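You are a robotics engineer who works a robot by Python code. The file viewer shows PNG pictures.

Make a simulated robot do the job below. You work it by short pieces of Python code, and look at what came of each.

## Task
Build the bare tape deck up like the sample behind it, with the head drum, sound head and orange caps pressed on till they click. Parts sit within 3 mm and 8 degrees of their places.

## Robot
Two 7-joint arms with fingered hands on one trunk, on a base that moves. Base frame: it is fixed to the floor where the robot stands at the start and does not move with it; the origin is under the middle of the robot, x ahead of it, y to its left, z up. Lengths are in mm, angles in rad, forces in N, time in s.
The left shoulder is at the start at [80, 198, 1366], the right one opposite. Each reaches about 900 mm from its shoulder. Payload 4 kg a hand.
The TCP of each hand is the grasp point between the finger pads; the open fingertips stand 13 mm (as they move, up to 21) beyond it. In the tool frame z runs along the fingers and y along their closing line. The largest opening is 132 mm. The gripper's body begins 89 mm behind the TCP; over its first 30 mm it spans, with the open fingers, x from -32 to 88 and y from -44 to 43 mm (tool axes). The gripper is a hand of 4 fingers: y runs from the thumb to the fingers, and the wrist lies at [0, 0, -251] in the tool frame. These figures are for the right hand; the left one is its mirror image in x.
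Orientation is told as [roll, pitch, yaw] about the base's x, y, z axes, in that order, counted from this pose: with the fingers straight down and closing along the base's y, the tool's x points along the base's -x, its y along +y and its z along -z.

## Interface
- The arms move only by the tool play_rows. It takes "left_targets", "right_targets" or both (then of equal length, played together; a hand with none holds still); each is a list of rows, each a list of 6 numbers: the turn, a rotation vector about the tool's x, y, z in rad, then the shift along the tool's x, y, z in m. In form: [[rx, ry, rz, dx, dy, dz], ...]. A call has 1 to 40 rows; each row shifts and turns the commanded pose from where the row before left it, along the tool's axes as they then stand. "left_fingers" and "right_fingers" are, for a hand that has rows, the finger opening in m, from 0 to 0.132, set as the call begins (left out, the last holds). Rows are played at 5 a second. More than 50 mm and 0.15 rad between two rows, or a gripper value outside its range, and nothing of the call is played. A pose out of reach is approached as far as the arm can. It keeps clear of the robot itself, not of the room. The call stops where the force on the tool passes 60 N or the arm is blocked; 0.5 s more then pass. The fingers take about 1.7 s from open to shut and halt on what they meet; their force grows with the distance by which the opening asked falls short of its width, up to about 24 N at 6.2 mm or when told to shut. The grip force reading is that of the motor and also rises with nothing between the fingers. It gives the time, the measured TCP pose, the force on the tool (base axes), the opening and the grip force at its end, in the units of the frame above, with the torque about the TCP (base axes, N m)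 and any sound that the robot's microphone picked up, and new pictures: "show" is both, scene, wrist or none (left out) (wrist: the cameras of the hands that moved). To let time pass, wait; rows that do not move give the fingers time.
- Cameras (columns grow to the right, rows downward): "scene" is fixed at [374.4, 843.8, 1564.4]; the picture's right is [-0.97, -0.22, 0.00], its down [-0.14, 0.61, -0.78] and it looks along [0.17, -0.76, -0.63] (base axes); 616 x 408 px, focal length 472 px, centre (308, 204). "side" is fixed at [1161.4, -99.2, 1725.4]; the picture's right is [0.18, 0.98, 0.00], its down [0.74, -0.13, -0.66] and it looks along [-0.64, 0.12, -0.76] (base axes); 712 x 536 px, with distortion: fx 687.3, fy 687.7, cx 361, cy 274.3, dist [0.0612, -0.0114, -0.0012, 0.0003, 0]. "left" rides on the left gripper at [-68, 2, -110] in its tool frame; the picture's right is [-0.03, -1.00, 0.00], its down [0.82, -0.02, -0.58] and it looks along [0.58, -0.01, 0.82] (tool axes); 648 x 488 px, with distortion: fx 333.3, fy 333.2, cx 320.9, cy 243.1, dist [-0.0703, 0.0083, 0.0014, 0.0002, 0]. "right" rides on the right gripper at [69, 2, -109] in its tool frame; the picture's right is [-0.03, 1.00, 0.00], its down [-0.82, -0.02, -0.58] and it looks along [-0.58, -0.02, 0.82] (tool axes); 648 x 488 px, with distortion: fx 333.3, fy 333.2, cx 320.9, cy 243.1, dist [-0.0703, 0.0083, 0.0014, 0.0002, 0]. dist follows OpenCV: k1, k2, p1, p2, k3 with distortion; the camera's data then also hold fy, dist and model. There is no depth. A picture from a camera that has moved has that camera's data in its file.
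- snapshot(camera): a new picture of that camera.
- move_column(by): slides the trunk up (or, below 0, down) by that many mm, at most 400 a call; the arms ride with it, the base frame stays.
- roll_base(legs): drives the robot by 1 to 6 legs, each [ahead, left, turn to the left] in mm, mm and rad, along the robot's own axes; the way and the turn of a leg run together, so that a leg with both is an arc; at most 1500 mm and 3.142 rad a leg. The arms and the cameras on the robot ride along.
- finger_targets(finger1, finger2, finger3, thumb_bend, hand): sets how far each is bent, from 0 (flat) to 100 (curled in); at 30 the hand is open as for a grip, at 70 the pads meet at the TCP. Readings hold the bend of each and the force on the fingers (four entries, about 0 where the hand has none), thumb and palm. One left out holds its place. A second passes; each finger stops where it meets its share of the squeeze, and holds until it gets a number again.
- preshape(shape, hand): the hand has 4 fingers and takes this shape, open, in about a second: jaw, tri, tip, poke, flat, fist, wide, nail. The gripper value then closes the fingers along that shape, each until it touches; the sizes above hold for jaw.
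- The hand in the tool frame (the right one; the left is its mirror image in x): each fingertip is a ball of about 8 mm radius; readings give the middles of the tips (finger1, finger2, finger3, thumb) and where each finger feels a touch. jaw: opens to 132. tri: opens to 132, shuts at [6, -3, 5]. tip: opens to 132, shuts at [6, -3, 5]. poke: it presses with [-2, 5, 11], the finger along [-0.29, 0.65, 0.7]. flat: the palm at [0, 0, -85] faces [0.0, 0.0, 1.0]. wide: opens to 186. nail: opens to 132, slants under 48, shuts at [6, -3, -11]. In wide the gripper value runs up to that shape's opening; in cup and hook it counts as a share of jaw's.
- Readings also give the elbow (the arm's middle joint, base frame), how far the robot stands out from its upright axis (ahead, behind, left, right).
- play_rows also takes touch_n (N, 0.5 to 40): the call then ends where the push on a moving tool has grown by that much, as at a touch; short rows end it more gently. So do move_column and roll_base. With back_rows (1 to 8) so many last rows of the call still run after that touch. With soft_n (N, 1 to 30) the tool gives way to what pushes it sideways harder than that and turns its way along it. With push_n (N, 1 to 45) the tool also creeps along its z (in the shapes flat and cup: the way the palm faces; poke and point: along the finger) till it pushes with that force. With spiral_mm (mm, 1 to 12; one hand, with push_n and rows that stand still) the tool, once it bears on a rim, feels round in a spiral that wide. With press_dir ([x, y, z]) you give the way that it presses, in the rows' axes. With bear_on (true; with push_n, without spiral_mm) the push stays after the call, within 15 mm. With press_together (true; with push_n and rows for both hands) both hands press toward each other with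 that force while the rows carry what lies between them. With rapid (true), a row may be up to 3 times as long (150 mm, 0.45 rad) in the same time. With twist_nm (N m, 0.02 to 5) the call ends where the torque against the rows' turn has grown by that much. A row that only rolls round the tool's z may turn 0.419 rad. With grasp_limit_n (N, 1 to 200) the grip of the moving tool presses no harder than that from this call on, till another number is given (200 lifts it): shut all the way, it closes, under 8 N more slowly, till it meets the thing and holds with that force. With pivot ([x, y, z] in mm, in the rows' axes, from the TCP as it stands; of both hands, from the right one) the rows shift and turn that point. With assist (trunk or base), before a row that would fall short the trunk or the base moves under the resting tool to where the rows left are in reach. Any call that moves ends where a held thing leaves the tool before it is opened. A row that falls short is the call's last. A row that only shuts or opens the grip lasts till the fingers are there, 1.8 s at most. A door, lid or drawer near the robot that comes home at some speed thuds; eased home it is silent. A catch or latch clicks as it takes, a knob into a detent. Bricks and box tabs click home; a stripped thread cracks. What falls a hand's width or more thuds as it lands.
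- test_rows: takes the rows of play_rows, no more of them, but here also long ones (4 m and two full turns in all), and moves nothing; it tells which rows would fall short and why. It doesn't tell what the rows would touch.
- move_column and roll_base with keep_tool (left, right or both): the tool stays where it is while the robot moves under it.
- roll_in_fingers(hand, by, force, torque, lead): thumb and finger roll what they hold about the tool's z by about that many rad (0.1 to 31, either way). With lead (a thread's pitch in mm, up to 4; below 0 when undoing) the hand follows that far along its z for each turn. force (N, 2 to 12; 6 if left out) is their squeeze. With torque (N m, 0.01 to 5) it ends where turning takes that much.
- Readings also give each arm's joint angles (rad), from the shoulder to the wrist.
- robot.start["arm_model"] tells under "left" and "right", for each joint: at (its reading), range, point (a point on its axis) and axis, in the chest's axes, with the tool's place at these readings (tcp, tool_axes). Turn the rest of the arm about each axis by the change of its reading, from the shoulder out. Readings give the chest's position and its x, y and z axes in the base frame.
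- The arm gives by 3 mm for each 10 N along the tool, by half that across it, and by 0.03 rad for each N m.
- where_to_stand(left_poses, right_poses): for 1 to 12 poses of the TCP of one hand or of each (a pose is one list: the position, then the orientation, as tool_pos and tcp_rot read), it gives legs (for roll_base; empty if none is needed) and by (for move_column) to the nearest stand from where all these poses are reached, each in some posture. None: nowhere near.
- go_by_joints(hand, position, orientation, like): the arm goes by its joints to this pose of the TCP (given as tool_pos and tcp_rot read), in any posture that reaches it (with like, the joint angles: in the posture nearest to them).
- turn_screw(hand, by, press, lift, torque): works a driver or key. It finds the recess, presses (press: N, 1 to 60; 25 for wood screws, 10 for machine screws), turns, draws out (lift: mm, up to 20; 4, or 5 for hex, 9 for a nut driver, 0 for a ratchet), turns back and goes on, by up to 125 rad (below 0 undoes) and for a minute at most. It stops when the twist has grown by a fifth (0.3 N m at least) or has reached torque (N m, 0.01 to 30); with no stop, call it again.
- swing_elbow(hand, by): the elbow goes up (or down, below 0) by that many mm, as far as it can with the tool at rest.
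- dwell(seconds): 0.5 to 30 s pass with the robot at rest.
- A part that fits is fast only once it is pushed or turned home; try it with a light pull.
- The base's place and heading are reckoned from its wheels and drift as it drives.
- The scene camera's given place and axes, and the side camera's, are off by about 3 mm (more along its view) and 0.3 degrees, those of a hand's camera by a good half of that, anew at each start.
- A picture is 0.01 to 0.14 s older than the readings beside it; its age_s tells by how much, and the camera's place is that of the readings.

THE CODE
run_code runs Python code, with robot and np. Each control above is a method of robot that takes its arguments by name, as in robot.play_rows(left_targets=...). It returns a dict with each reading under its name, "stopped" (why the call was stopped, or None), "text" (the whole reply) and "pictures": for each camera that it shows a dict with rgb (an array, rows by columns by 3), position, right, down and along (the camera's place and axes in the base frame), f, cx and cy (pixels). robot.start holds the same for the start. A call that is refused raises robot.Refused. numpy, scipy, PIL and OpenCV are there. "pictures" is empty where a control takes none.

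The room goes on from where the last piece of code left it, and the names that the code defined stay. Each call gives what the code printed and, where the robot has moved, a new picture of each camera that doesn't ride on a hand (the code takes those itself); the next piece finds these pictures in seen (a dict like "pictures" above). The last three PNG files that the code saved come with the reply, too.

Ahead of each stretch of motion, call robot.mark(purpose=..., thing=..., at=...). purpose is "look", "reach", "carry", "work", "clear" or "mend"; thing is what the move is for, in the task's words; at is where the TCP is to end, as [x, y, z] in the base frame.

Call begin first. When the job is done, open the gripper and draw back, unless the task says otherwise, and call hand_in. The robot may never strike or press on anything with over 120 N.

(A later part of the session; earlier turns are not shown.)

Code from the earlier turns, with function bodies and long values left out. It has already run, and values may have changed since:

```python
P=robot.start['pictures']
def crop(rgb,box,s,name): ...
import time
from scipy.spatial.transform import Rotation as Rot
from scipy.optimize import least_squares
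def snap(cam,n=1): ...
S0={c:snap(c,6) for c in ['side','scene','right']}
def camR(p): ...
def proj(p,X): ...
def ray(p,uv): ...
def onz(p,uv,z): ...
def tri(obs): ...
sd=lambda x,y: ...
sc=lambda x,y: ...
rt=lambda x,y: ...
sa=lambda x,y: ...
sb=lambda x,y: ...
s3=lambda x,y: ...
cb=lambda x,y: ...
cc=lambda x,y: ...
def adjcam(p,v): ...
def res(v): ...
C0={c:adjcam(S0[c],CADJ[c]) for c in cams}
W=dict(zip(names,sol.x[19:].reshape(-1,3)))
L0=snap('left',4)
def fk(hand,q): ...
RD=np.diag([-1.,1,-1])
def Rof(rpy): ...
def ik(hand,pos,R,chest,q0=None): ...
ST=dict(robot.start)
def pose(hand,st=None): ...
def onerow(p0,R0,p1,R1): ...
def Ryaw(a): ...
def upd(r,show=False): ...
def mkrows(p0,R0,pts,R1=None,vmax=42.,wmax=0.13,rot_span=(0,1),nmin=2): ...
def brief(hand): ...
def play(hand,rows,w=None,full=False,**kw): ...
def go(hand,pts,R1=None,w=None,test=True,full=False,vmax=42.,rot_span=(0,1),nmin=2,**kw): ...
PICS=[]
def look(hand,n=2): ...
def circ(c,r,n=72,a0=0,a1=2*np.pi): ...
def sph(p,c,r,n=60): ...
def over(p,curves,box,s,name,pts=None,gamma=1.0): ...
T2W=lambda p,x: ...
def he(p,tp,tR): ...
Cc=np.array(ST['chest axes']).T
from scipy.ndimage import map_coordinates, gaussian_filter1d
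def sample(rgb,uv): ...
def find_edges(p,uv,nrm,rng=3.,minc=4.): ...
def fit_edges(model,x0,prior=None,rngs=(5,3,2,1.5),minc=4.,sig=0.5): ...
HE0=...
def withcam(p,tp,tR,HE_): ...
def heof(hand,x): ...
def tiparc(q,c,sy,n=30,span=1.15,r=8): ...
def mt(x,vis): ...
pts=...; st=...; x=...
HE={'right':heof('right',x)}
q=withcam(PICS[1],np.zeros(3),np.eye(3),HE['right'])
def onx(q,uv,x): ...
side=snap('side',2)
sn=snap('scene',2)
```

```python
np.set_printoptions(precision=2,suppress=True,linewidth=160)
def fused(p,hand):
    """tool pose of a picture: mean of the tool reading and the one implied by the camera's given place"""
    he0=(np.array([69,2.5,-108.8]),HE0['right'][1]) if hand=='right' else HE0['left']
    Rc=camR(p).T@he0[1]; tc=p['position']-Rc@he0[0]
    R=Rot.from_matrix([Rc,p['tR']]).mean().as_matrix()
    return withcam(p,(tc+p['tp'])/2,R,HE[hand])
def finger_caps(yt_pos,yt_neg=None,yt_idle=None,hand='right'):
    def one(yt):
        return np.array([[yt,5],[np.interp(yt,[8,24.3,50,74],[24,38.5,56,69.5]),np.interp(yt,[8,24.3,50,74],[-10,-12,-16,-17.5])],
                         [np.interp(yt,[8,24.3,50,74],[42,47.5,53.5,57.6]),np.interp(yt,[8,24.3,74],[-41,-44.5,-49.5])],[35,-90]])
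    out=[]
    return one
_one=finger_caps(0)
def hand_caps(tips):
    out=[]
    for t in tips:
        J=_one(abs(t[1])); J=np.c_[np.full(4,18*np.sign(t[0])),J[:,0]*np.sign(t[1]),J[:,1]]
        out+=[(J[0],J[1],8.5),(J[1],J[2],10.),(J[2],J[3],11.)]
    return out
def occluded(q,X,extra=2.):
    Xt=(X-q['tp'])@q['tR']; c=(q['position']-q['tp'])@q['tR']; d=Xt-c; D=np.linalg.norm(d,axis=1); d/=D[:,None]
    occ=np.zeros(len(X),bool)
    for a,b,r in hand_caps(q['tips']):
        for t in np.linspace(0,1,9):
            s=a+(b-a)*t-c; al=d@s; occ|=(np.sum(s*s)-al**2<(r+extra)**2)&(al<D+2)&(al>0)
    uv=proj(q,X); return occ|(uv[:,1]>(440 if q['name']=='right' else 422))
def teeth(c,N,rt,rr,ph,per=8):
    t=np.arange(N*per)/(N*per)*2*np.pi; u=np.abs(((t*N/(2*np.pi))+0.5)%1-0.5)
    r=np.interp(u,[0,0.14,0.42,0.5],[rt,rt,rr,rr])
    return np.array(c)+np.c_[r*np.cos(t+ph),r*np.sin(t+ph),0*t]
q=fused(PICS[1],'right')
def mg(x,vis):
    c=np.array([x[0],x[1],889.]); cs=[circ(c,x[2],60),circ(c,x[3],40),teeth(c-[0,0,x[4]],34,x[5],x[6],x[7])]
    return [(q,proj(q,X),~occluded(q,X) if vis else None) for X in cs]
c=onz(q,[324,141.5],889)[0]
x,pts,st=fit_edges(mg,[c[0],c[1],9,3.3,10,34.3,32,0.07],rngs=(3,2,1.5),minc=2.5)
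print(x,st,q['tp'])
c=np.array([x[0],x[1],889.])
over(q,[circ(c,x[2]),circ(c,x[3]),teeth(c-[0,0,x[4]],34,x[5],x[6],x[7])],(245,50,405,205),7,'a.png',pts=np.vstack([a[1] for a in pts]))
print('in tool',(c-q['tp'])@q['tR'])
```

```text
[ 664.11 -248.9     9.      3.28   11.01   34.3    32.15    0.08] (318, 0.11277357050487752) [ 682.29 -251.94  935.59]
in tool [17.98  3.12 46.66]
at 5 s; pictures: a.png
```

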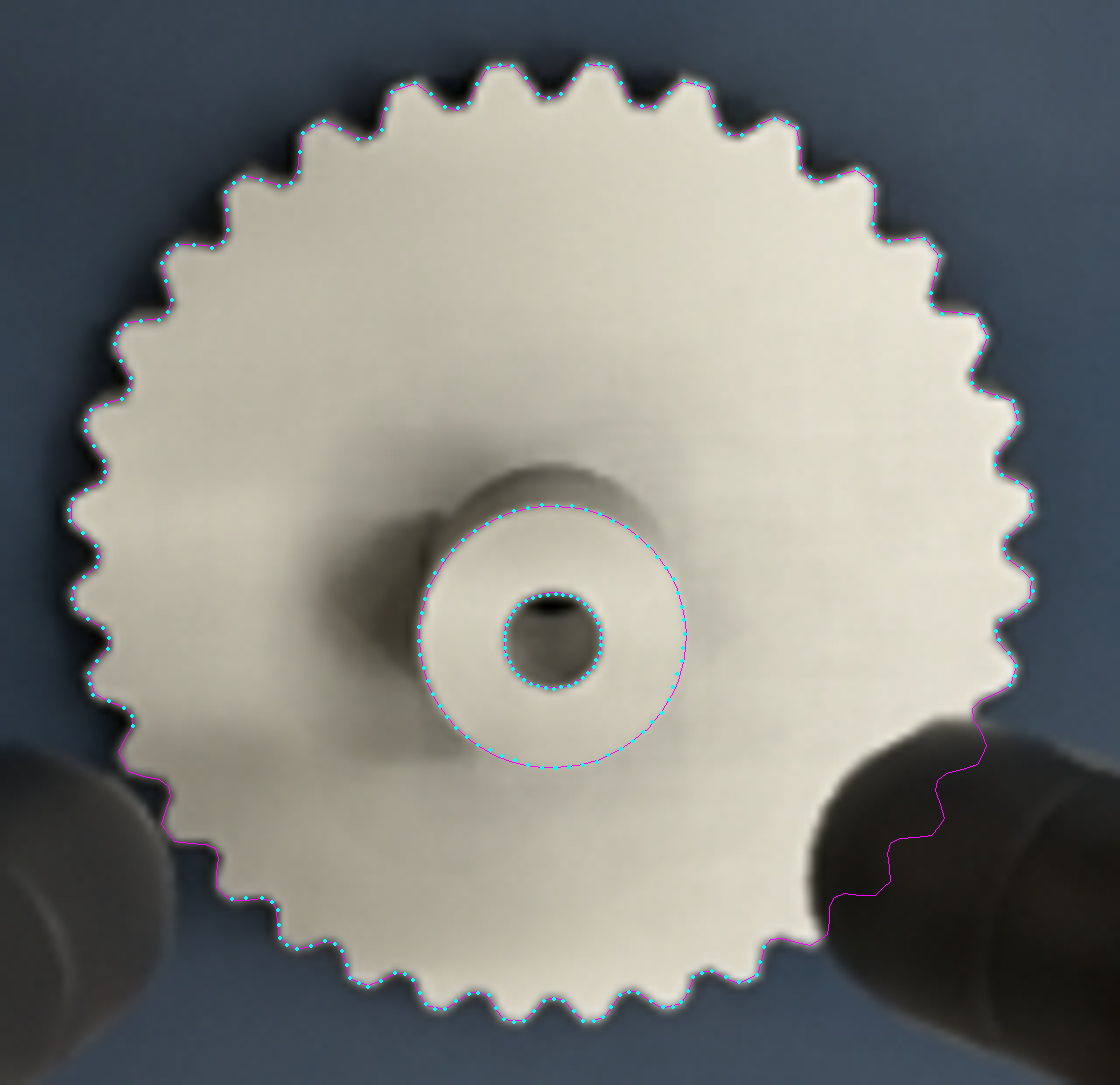

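```python
def rel(hand,pts,w=None,yaw=0.,vmax=42.,nmin=2,extra=None,rot_span=(0,1),**kw):
    """pts: offsets along the base axes from where the tool is"""
    p0,R0=pose(hand); R1=Rot.from_rotvec([0,0,yaw]).as_matrix()@R0
    rows=mkrows(p0,R0,[p0+np.array(d,float) for d in pts],R1,vmax=vmax,nmin=nmin,rot_span=rot_span)
    if extra: rows+=extra
    return play(hand,rows,w,**kw)
Z6=[0.]*6
robot.mark(purpose='reach',thing='white gear',at=[682,-249,891.5])
rel('right',[[0,2.6,-20],[0,3.1,-44]],vmax=14)
pa=look('right'); qa=fused(pa,'right')
def fit_gear(q,c0,g,free=('x','y','ph'),ph=0.,rngs=(4,2.5,1.5),R0=np.eye(3),teeth_on=True):
    """c0: hub top centre in the frame of q. g: dict(N,rt,rr,hub,dz,hole)"""
    keys=['x','y','z','ph','a','b']; v0=np.array([*c0,ph,0,0]); idx=[keys.index(k) for k in free]
    def curves(x):
        v=v0.copy(); v[idx]=x; R=R0@Rot.from_rotvec([v[4],v[5],0]).as_matrix()
        cs=[circ([0,0,0],g['hub'],60),circ([0,0,0],g['hole'],40)]+([teeth([0,0,-g['dz']],g['N'],g['rt'],g['rr'],v[3])] if teeth_on else [])
        return [X@R.T+v[:3] for X in cs],v
    m=lambda x,vis:[(q,proj(q,X),~occluded(q,X) if vis else None) for X in curves(x)[0]]
    x,pts,st=fit_edges(m,v0[idx],rngs=rngs,minc=2.5)
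    cs,v=curves(x); return v,cs,np.vstack([a[1] for a in pts]),st
G={'white':dict(N=34,rt=34.3,rr=32.15,hub=9,dz=11,hole=3.3)}
v,cs,pts,st=fit_gear(qa,[664.1,-248.9,889],G['white'],free=('x','y','z','ph'),ph=x[7])
print(v,st,qa['tp'],'in tool',(v[:3]-qa['tp'])@qa['tR'])
over(qa,cs,(190,60,450,300),4.5,'a.png',pts=pts)
```

```text
right pos [682.1, -246.9, 891.0] rot [-0.002, 0.002, -0.001] F [-0.1, 0.1, 1.2] w 33.3 gf 0.1 stopped: None
  >> right joints allow a turn about the tool's z of: [2.269, -3.84]
[ 664.22 -248.79  888.32    0.07    0.      0.  ] (306, 0.13192915030846614) [ 681.94 -246.64  891.58] in tool [17.71 -2.18  3.3 ]
at 6 s; pictures: scene, side, a.png
```

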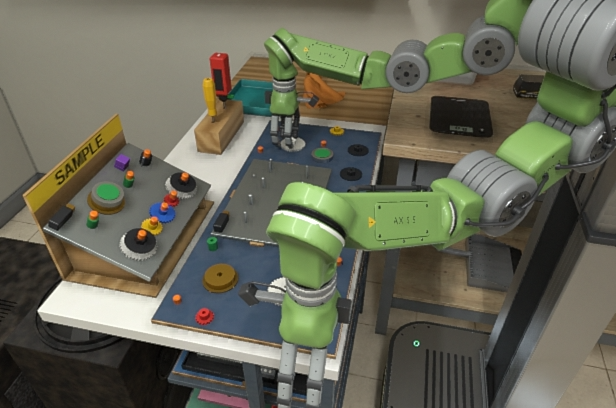

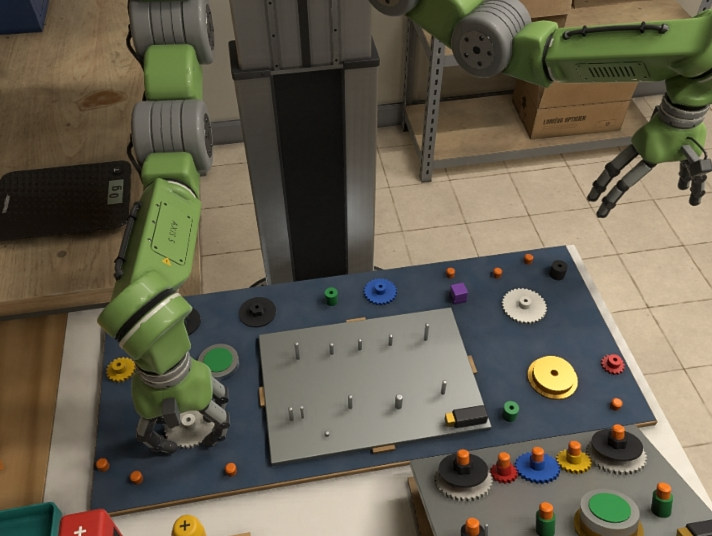

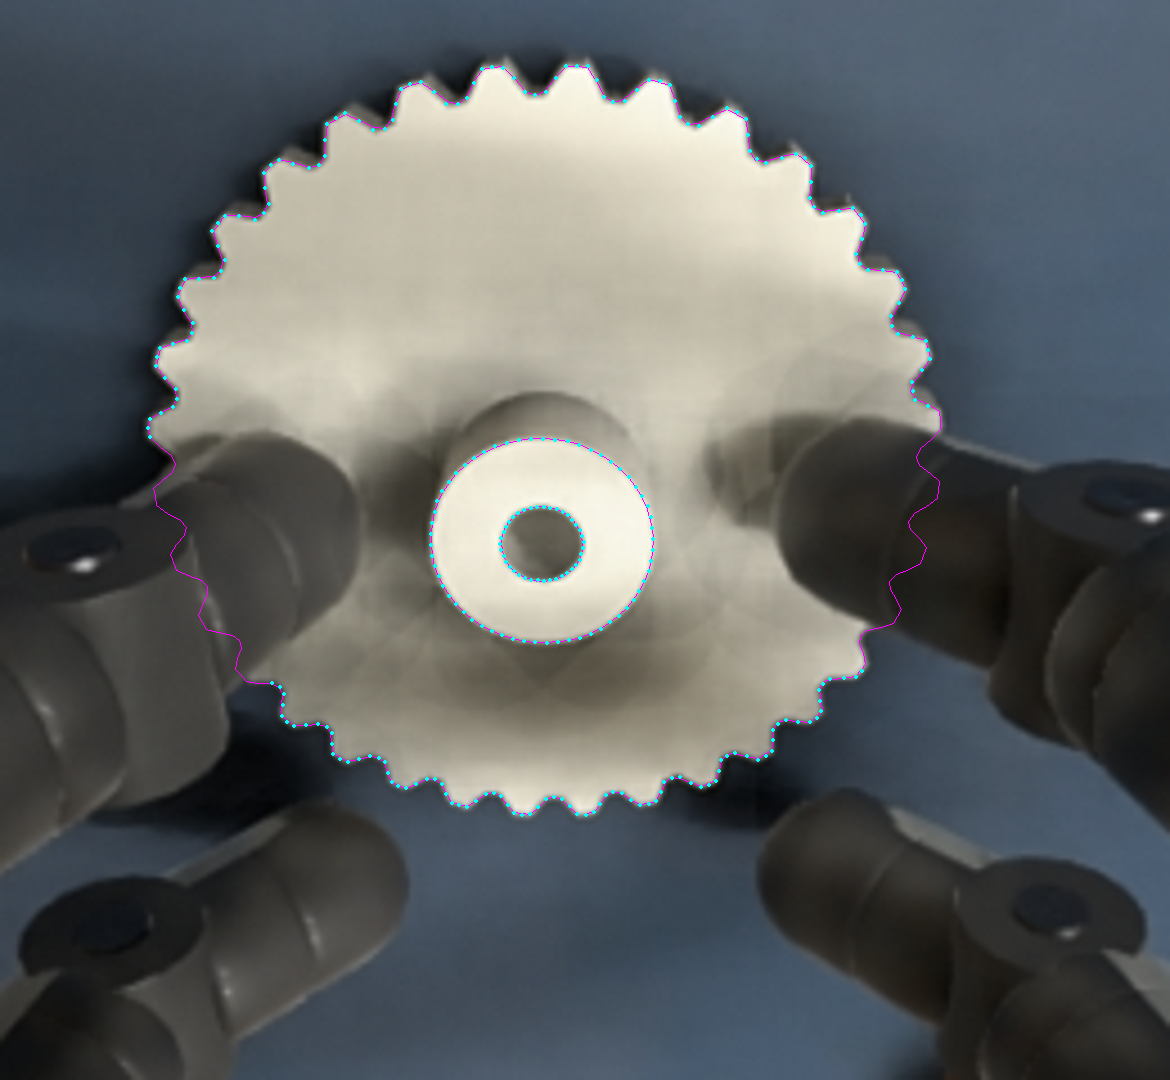

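```python
robot.mark(purpose='reach',thing='white gear',at=[682,-248.8,891.2])
play('right',[[0,0,0,0.0001,-0.001,0.0002],[0,0,0,0.0001,-0.001,0.0002],Z6,Z6,Z6],w=10,full=True)
pa=look('right'); qa=fused(pa,'right')
v,cs,pts,st=fit_gear(qa,[664.1,-248.9,888.4],G['white'],free=('x','y','z','ph','a','b'),ph=v[3])
print(v,st,qa['tp'],'in tool',(v[:3]-qa['tp'])@qa['tR'])
over(qa,cs,(190,60,450,300),4.5,'a.png',pts=pts)
```

```text
time_s: 7.9
right_tool_pos: [683.9, -248.7, 890.5]
right_tcp_rot: [-0.002, 0.002, -0.001]
right_contact_force: [-0.8, 0.0, 0.9]
right_mean force: [-0.57, -0.29, 0.76]
right_ft_torque: [-0.02, 0.04, -0.04]
right_width: 15.6
right_grasp_force: 9.6
right_shape: tip
right_bend: [67.0, 72.0, 72.0, 65.0]
right_finger forces: [7.7, 0.0, 0.1, 0.0, 9.0, 0.0]
right_fingertips: [[18.3, 12.9, 3.5], [-17.9, 6.0, 1.2], [-18.4, -5.9, 0.7], [17.9, -15.1, 4.4]]
right_touch: [[19.3, 8.2, 3.9], -, -, [18.4, -10.2, 4.9]]
right_joint angles: [0.099, 0.298, 0.654, 0.747, 2.423, 2.101, 0.754]
right_elbow: [375.3, -218.3, 1139.6]
right joints allow a turn about the tool's z of: [2.269, -3.84]
trunk travel left (down, up): [-775.0, 65.0]
robot x, y, heading: [86.7, -0.1, -0.006]
stands out: [655.0, 275.0, 559.0, 309.0]
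chest position: [93.3, 0.5, 1368.2]
chest axes: [[1.0, -0.0005, -0.0021], [0.0005, 1.0, -0.0005], [0.0021, 0.0005, 1.0]]
[ 664.28 -248.83  889.51    0.05    0.01    0.02] (177, 0.3748480628480531) [ 683.64 -249.38  890.53] in tool [19.36  0.53  1.07]
at 8 s; pictures: scene, side, a.png
```

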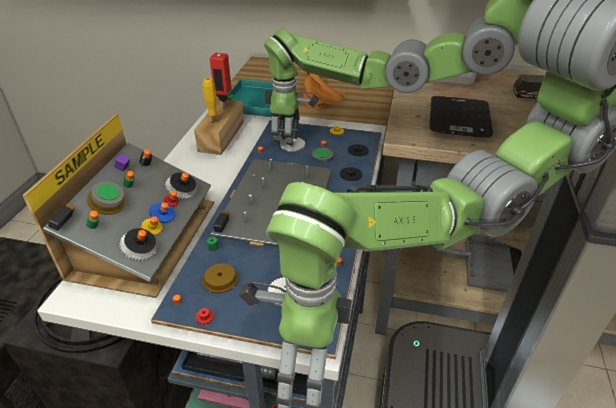

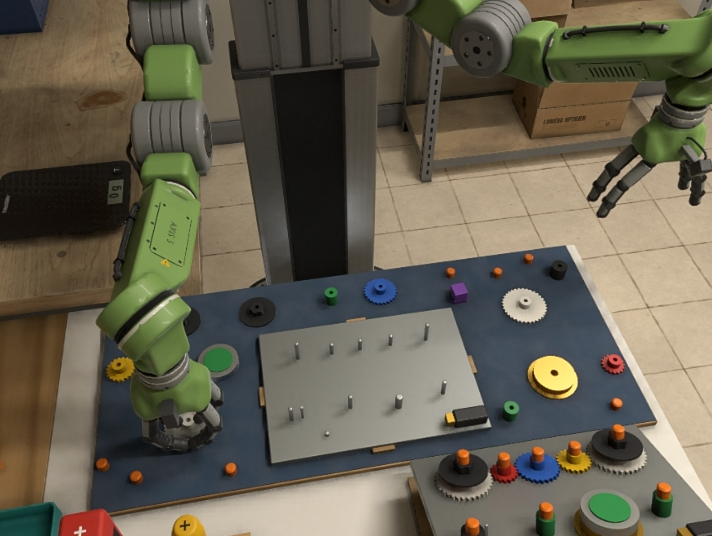

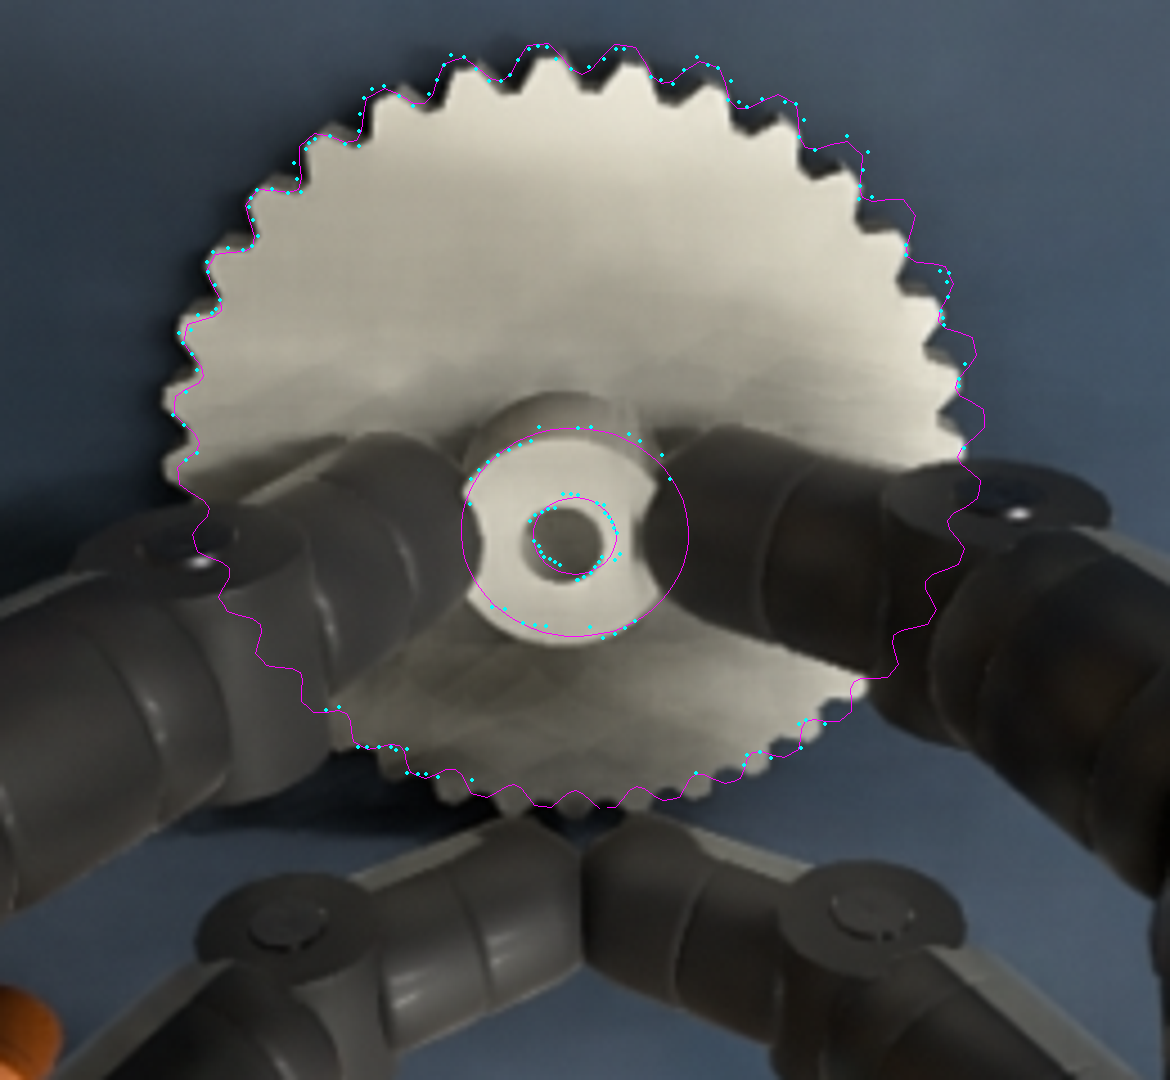

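```python
from scipy.ndimage import gaussian_filter
def grads(p):
    if 'gx' not in p:
        im=np.sqrt(p['rgb'].astype(np.float32)/255+0.02)*255
        p['gx']=np.stack([gaussian_filter(im[...,c],0.9,order=(0,1)) for c in range(3)],-1)
        p['gy']=np.stack([gaussian_filter(im[...,c],0.9,order=(1,0)) for c in range(3)],-1)
    return p['gx'],p['gy']
def score_shift(q,curves,shifts,masks=None):
    gx,gy=grads(q); tot=np.zeros(len(shifts))
    for j,X in enumerate(curves):
        uv=proj(q,X); t=np.gradient(uv,axis=0); t/=np.linalg.norm(t,axis=1)[:,None]+1e-12; n=np.c_[-t[:,1],t[:,0]]
        m=masks[j] if masks is not None else (~occluded(q,X,0.) if 'tips' in q else np.ones(len(X),bool))
        if m.sum()==0: continue
        U=proj(q,(X[m][None]+shifts[:,None,:]).reshape(-1,3)).reshape(len(shifts),-1,2)
        g=np.linalg.norm(sample(gx,U)*n[m][None,:,0,None]+sample(gy,U)*n[m][None,:,1,None],axis=2)
        tot+=np.sqrt(np.minimum(g,25)).sum(1)
    return tot
def grid(r,st=0.5,zs=(0,)):
    a=np.arange(-r,r+1e-6,st); return np.array([[i,j,k] for i in a for j in a for k in zs])
def gear_auto(q,c0,g,free=('x','y','ph'),r=4,R0=np.eye(3)):
    c0=np.array(c0,float); sh=grid(r)
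    c=c0+sh[score_shift(q,[circ(c0,g['hub'],60),circ(c0,g['hole'],60)],sh).argmax()]
    phs=np.arange(8)/8*2*np.pi/g['N']; sh=grid(1.0)
    sc=np.array([score_shift(q,[teeth(c-[0,0,g['dz']],g['N'],g['rt'],g['rr'],a)],sh).max() for a in phs])
    return fit_gear(q,c,g,free=free,ph=phs[sc.argmax()],rngs=(2.5,2,1.5),R0=R0)
v,cs,pts,st=gear_auto(qa,[664.1,-248.9,887.6],G['white'],free=('x','y','z','ph','a','b'))
print(v,v[3:]*57.3,st,qa['tp'],'in tool',(v[:3]-qa['tp'])@qa['tR'])
over(qa,cs,(190,60,450,300),4.5,'a.png',pts=pts)
# clearance of the fingers to vertical cylinders
PIN={'A':36,'B':22,'C':22,'D':22,'E':36,'F':28,'G':24,'H':28,'I':28,'J':6,'cap':27}
ZD=882.3; ZM=871.5
def seg_cyl(a,b,r,c,R,ztop):
    t=np.linspace(0,1,15)[:,None]; X=a+(b-a)*t
    dr=np.maximum(np.linalg.norm(X[:,:2]-c[:2],axis=1)-R,0); dz=np.maximum(X[:,2]-ztop,0)
    return np.min(np.hypot(dr,dz))-r
def clearance(hand,pinch,yaw,yt,obst,yi=None):
    R=Ryaw(yaw); sx=1 if hand=='right' else -1; yi=yt if yi is None else yi
    tp=np.array(pinch)-R@[18*sx,0,5]
    caps=hand_caps([[18*sx,yt,5],[18*sx,-yt,5],[-18*sx,yi,5],[-18*sx,-yi,5]])
    o=[(min(seg_cyl(tp+R@a,tp+R@b,r,np.array(c),Rr,zt) for a,b,r in caps),k) for k,(c,Rr,zt) in obst.items()]
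    return [(round(d,1),k) for d,k in sorted(o)[:2]]
OBS={k:(W[k],3 if k!='G' else 5,ZD+h) for k,h in PIN.items()}
for k in 'ABCDE':
    ob={a:b for a,b in OBS.items() if a!=k}
    ob.update({a+'hub':(W[a],9,ZD+17) for a in 'ABCDE' if a!=k})
    print(k,[(yaw,clearance('right',[*W[k][:2],ZD+14.5],np.radians(yaw),21,ob)[0]) for yaw in (0,15,25,35,45)])
```

```text
[ 665.45 -249.89  888.6    -0.     -0.      0.  ] [-0.2  -0.12  0.1 ] (238, 0.14658283267617625) [ 683.64 -249.38  890.53] in tool [18.18 -0.53  1.98]
A [(0, (np.float64(4.6), 'B')), (15, (np.float64(6.8), 'Bhub')), (25, (np.float64(6.1), 'Bhub')), (35, (np.float64(-0.4), 'Bhub')), (45, (np.float64(-6.0), 'Bhub'))]
B [(0, (np.float64(-1.1), 'Chub')), (15, (np.float64(0.9), 'Chub')), (25, (np.float64(4.2), 'Chub')), (35, (np.float64(-2.0), 'Chub')), (45, (np.float64(-8.3), 'Chub'))]
C [(0, (np.float64(-1.1), 'Bhub')), (15, (np.float64(0.9), 'Bhub')), (25, (np.float64(4.2), 'Bhub')), (35, (np.float64(-1.2), 'Dhub')), (45, (np.float64(-7.3), 'Dhub'))]
D [(0, (np.float64(1.9), 'C')), (15, (np.float64(4.0), 'Chub')), (25, (np.float64(3.9), 'E')), (35, (np.float64(-4.9), 'E')), (45, (np.float64(-10.0), 'E'))]
E [(0, (np.float64(6.6), 'Dhub')), (15, (np.float64(8.7), 'Dhub')), (25, (np.float64(12.2), 'Dhub')), (35, (np.float64(16.9), 'Dhub')), (45, (np.float64(22.1), 'Dhub'))]
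at 8 s; pictures: a.png
```

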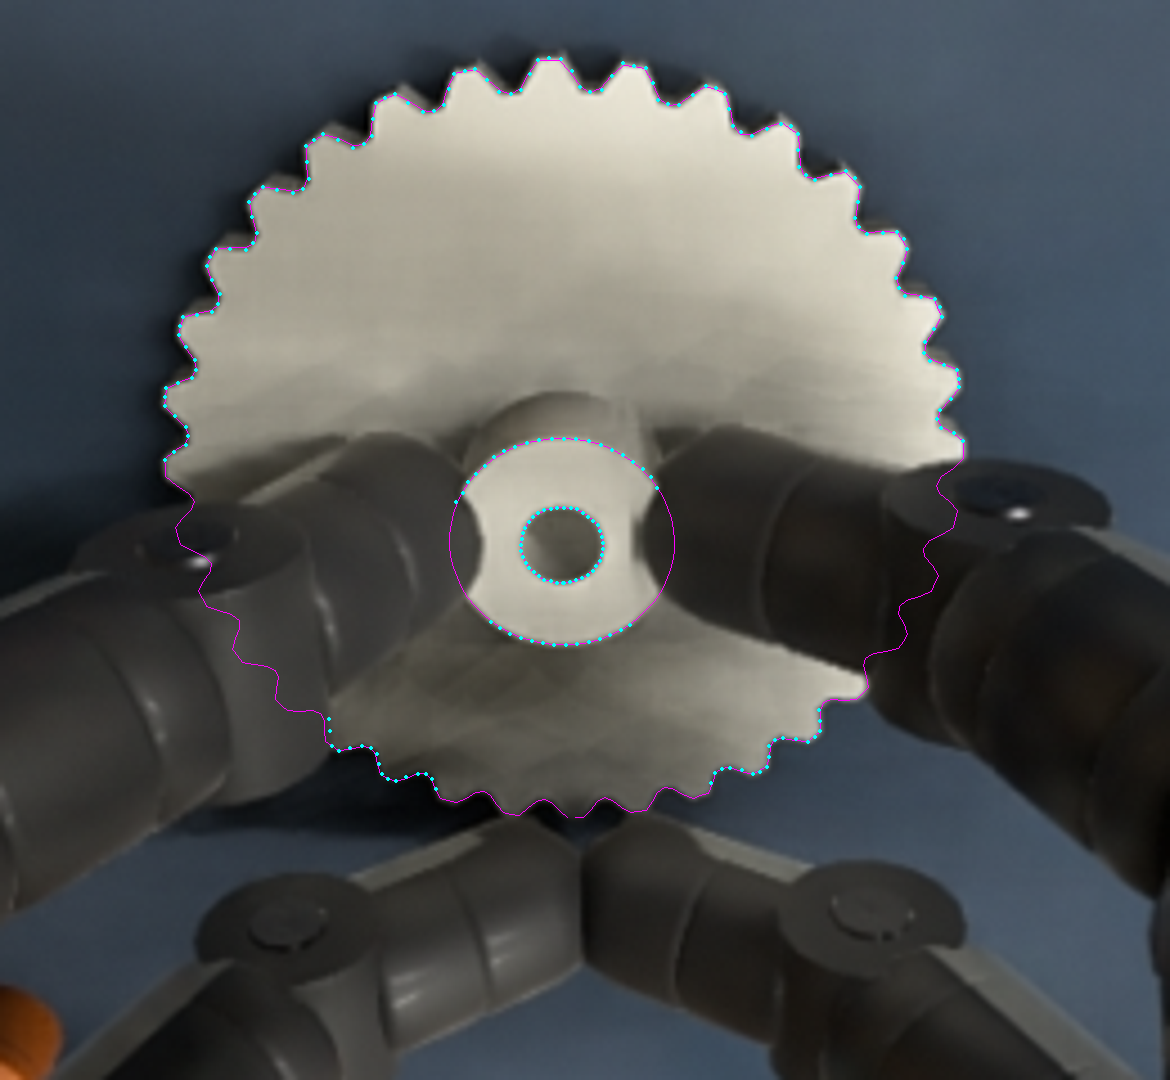

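```python
HELD=np.array([18.18,-0.53,1.98])
tgt=np.array([W['A'][0]+18.2,W['A'][1]+0.5,945.])
robot.mark(purpose='carry',thing='white gear',at=list(tgt))
p0,_=pose('right')
go('right',[p0+[0,0,14],p0+[-12,22,45],[tgt[0]+15,tgt[1]-35,950],tgt],RD,vmax=30)
pa=look('right',3); qa=fused(pa,'right')
def pin_curves(q,c,r,h,ch=0.8,zd=None):
    c=np.array([c[0],c[1],ZD if zd is None else zd]); d=q['position']-c; D=np.hypot(d[0],d[1]); a=np.arctan2(d[1],d[0]); b=np.arccos(min(r/D,1))
    out=[]
    n=max(4,int(h/1.5))
    for s in (1,-1):
        e=c+r*np.array([np.cos(a+s*b),np.sin(a+s*b),0]); out.append(e+np.outer(np.linspace(0.8,h-ch-0.3,n),[0,0,1]))
    out.append(circ(c,r,9,a-1.1,a+1.1))
    out.append(circ(c+[0,0,h-ch],r,9,a+np.pi-1.1,a+np.pi+1.1))
    return out
cur=[]
for k,h in PIN.items(): cur+=pin_curves(qa,W[k],{'G':5,'cap':2}.get(k,3),h+0.7)
cur.append(np.vstack([np.linspace(W[a],W[b],20) for a,b in [('c_nl','c_nr'),('c_nr','c_fr'),('c_fr','c_fl')]]))
over(qa,cur,(0,0,648,488),2.2,'a.png')
```

```text
right pos [604.5, -91.5, 944.1] rot [0.003, -0.001, -0.001] F [0.3, 0.7, -0.1] w 15.1 gf 9.5 stopped: None
  >> right joints allow a turn about the tool's z of: [2.443, -4.014]
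at 11 s; pictures: scene, side, a.png
```

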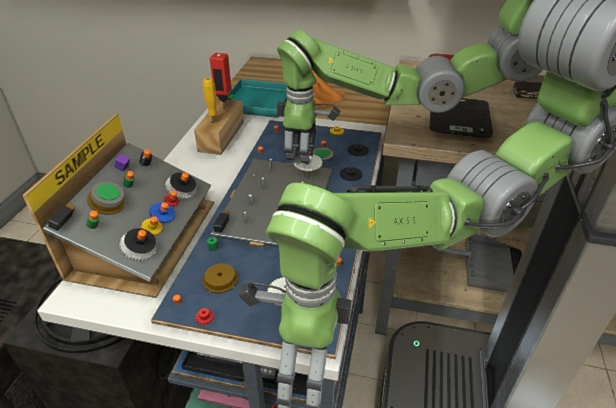

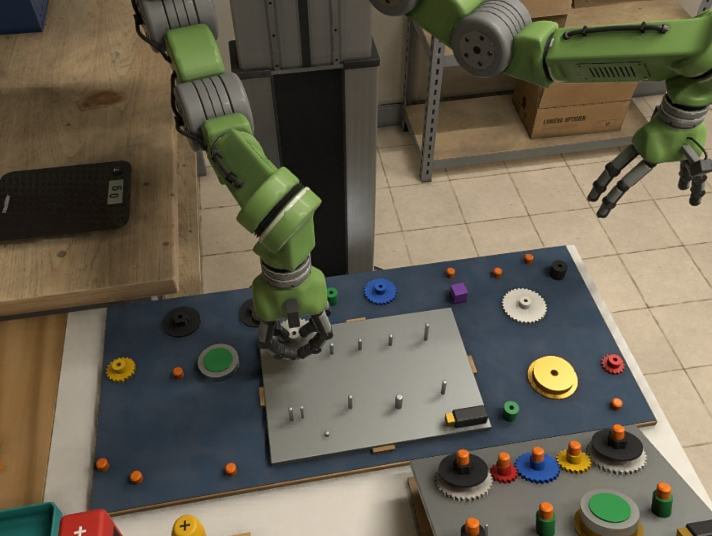

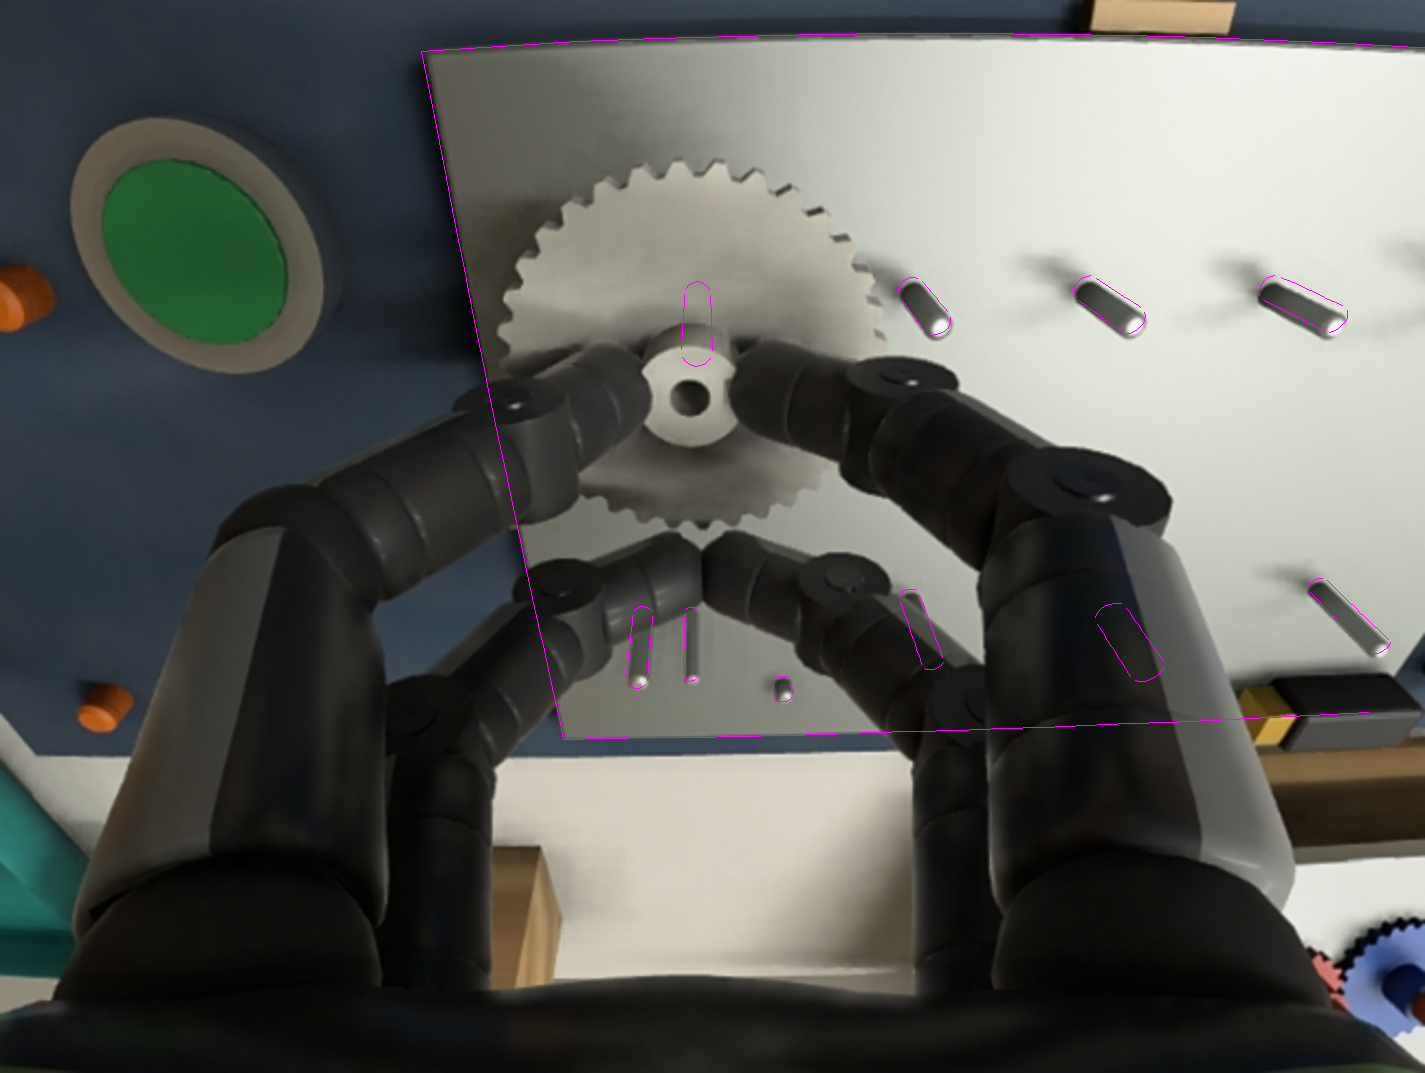

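```python
PN=list(PIN)
GRP={'A':0,'E':0,'B':1,'C':1,'D':1,'F':2,'H':2,'I':2,'G':3,'J':4,'cap':5}
MAP=dict(xy={k:W[k][:2].copy() for k in PN},h=np.array([37,23,29,25,7,28.]),r=np.array([3,5,2.]),edge=np.array([535.5,744,-145,153.4,0.]),zd=882.3)
def pinr(M,k): return M['r'][{'G':1,'cap':2}.get(k,0)]
def deck_edges(M):
    x0,x1,y0,y1,a=M['edge']; c=np.array([(x0+x1)/2,(y0+y1)/2]); R=np.array([[np.cos(a),-np.sin(a)],[np.sin(a),np.cos(a)]])
    C=[np.r_[c+R@(np.array(v)-c),M['zd']] for v in [(x0,y0),(x0,y1),(x1,y1),(x1,y0)]]
    return [np.linspace(C[i],C[(i+1)%4],42)[1:-1] for i in range(4)]
def deck_curves(q,M,pins=None):
    out=[]
    for k in (pins if pins is not None else PN): out+=pin_curves(q,M['xy'][k],pinr(M,k),M['h'][GRP[k]],ch=M.get('ch',0.8),zd=M['zd'])
    return out+deck_edges(M)
def blocked(q,X,cyls,m=1.5):
    """cyls: (centre xy, r, z0, z1); is the way from the camera to X blocked"""
    o=q['position']; d=X-o; b=np.zeros(len(X),bool)
    for c,r,z0,z1 in cyls:
        for z in np.linspace(z0,z1,max(2,int((z1-z0)/3)+1)):
            t=(z-o[2])/d[:,2]; Y=o[:2]+d[:,:2]*t[:,None]
            b|=(t<1.0+1e-6)&(t>0)&(np.linalg.norm(Y-np.array(c[:2]),axis=1)<r+m)
    return b
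CONN=[((731,yy),12,882,898) for yy in range(100,152,8)]
def vismask(q,X,cyls):
    m=~blocked(q,X,list(cyls)+CONN)
    if 'tips' in q: m&=~occluded(q,X,2.5)
    return m
def perturb(q,v):
    if 'tp' in q:
        r=withcam(q,q['tp']+v[:3],Rot.from_rotvec(v[3:6]).as_matrix()@q['tR'],HE[q['name']]); return r
    r=adjcam(q,v); return r
s0r=dict(S0['right']); s0r['tp'],s0r['tR']=pose('right',robot.start); s0r['tips']=PICS[0]['tips']
for c in ('side','scene'): C0[c]['lin']=C0[c]['rgb'].astype(np.float32)
gearc=T2W(qa,HELD)
VIEWS=[(C0['side'],[],(3,.004)),(C0['scene'],[],(3,.004)),(fused(s0r,'right'),[],(3,.005)),(fused(PICS[0],'right'),[],(.8,.002)),(fused(PICS[1],'right'),[],(.8,.002)),(qa,[(gearc,35,gearc[2]-17,gearc[2]-11)],(.8,.002))]
def packM(M): return np.r_[np.concatenate([M['xy'][k] for k in PN]),M['h'],M['r'],M['edge'],M['zd']]
def unpackM(x): return dict(xy={k:x[2*i:2*i+2] for i,k in enumerate(PN)},h=x[22:28],r=x[28:31],edge=x[31:36],zd=x[36])
def bundle(VIEWS,MAP,rngs=(3,2,1.5)):
    xm=packM(MAP)
    def model(x,vis):
        M=unpackM(x); out=[]
        for j,vw in enumerate(VIEWS):
            q=perturb(vw[0],x[37+6*j:43+6*j])
            cs=[]
            for k in PN: cs+=pin_curves_n(q,M['xy'][k],pinr(M,k),M['h'][GRP[k]],M['zd'],k)
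            cs+=deck_edges(M)
            U=proj(q,np.vstack(cs)); i=0
            if vis: mm=vismask(q,np.vstack(cs),vw[1])&((np.vstack(cs)-q['position'])@q['along']>20)&(np.linalg.norm((np.vstack(cs)-q['position'])@camR(q)[:2].T,axis=1)/((np.vstack(cs)-q['position'])@q['along'])<1.4)
            for X in cs:
                out.append((q,U[i:i+len(X)],mm[i:i+len(X)] if vis else None)); i+=len(X)
        return out
    def prior(x):
        r=[(x[:37]-xm)/5]
        for j,vw in enumerate(VIEWS): r+=[x[37+6*j:40+6*j]/vw[2][0],x[40+6*j:43+6*j]/vw[2][1]]
        return np.concatenate(r)*1.5
    x,pts,st=fit_edges(model,np.r_[xm,np.zeros(6*len(VIEWS))],prior=prior,rngs=rngs,sig=0.7)
    return unpackM(x),[perturb(vw[0],x[37+6*j:43+6*j]) for j,vw in enumerate(VIEWS)],x[37:].reshape(-1,6),pts,st
def pin_curves_n(q,c,r,h,zd,k,ch=0.8):
    c=np.array([c[0],c[1],zd]); d=q['position']-c; D=np.hypot(d[0],d[1]); a=np.arctan2(d[1],d[0]); b=np.arccos(min(r/D,1))
    n=3 if k=='J' else 10; out=[]
    for s in (1,-1):
        e=c+r*np.array([np.cos(a+s*b),np.sin(a+s*b),0]); out.append(e+np.outer(np.linspace(0.8,h-ch-0.3,n),[0,0,1]))
    return out+[circ(c,r,7,a-1.0,a+1.0),circ(c+[0,0,h-ch],r,7,a+np.pi-1.0,a+np.pi+1.0)]
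t0=time.time()
M1,QS,dv,pts,st=bundle(VIEWS,MAP,rngs=(4,3,2,1.5)); print(time.time()-t0,st)
for k in PN: print(k,M1['xy'][k])
print(M1['h'],M1['r'],M1['edge'],M1['edge'][4]*1000,M1['zd']); print(dv*[1,1,1,1000,1000,1000])
n=len(pts)//len(VIEWS)
over(QS[5],deck_curves(QS[5],M1),(170,0,648,350),3.2,'a.png',pts=np.vstack([a[1] for a in pts[5*n:6*n]]))
over(QS[3],deck_curves(QS[3],M1),(320,230,648,410),4.6,'b.png',pts=np.vstack([a[1] for a in pts[3*n:4*n]]))
over(QS[0],deck_curves(QS[0],M1),(250,295,500,475),6,'c.png',pts=np.vstack([a[1] for a in pts[0:n]]))
```

```text
88.6780149936676 (1872, 0.15287502931847022)
A [588.76 -91.03]
B [588.27 -40.89]
C [588.36   1.46]
D [588.44  47.76]
E [588.52 101.78]
F [682.95 103.85]
G [692.45  37.54]
H [682.46 -29.  ]
I [ 686.39 -111.3 ]
J [718.67 -67.11]
cap [686.38 -96.22]
[34.53 22.1  26.81 23.78  3.63 26.45] [2.9  4.8  1.89] [ 536.16  745.25 -144.69  155.75    0.  ] 0.18964061777009303 880.5339093950985
[[-2.18 -0.08  6.34  0.6  -7.1  -1.07]
 [ 0.43 -3.03 -0.83  3.32 -1.31  0.88]
 [-1.01 -0.08  0.51 -0.16  6.76  0.88]
 [ 0.16 -0.4   0.23 -0.05  5.67 -0.05]
 [-0.15 -1.92  0.03 -0.27 -0.24  0.1 ]
 [-0.43  0.19 -1.06  0.06 -1.16 -0.01]]
at 11 s; pictures: a.png, b.png, c.png
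```

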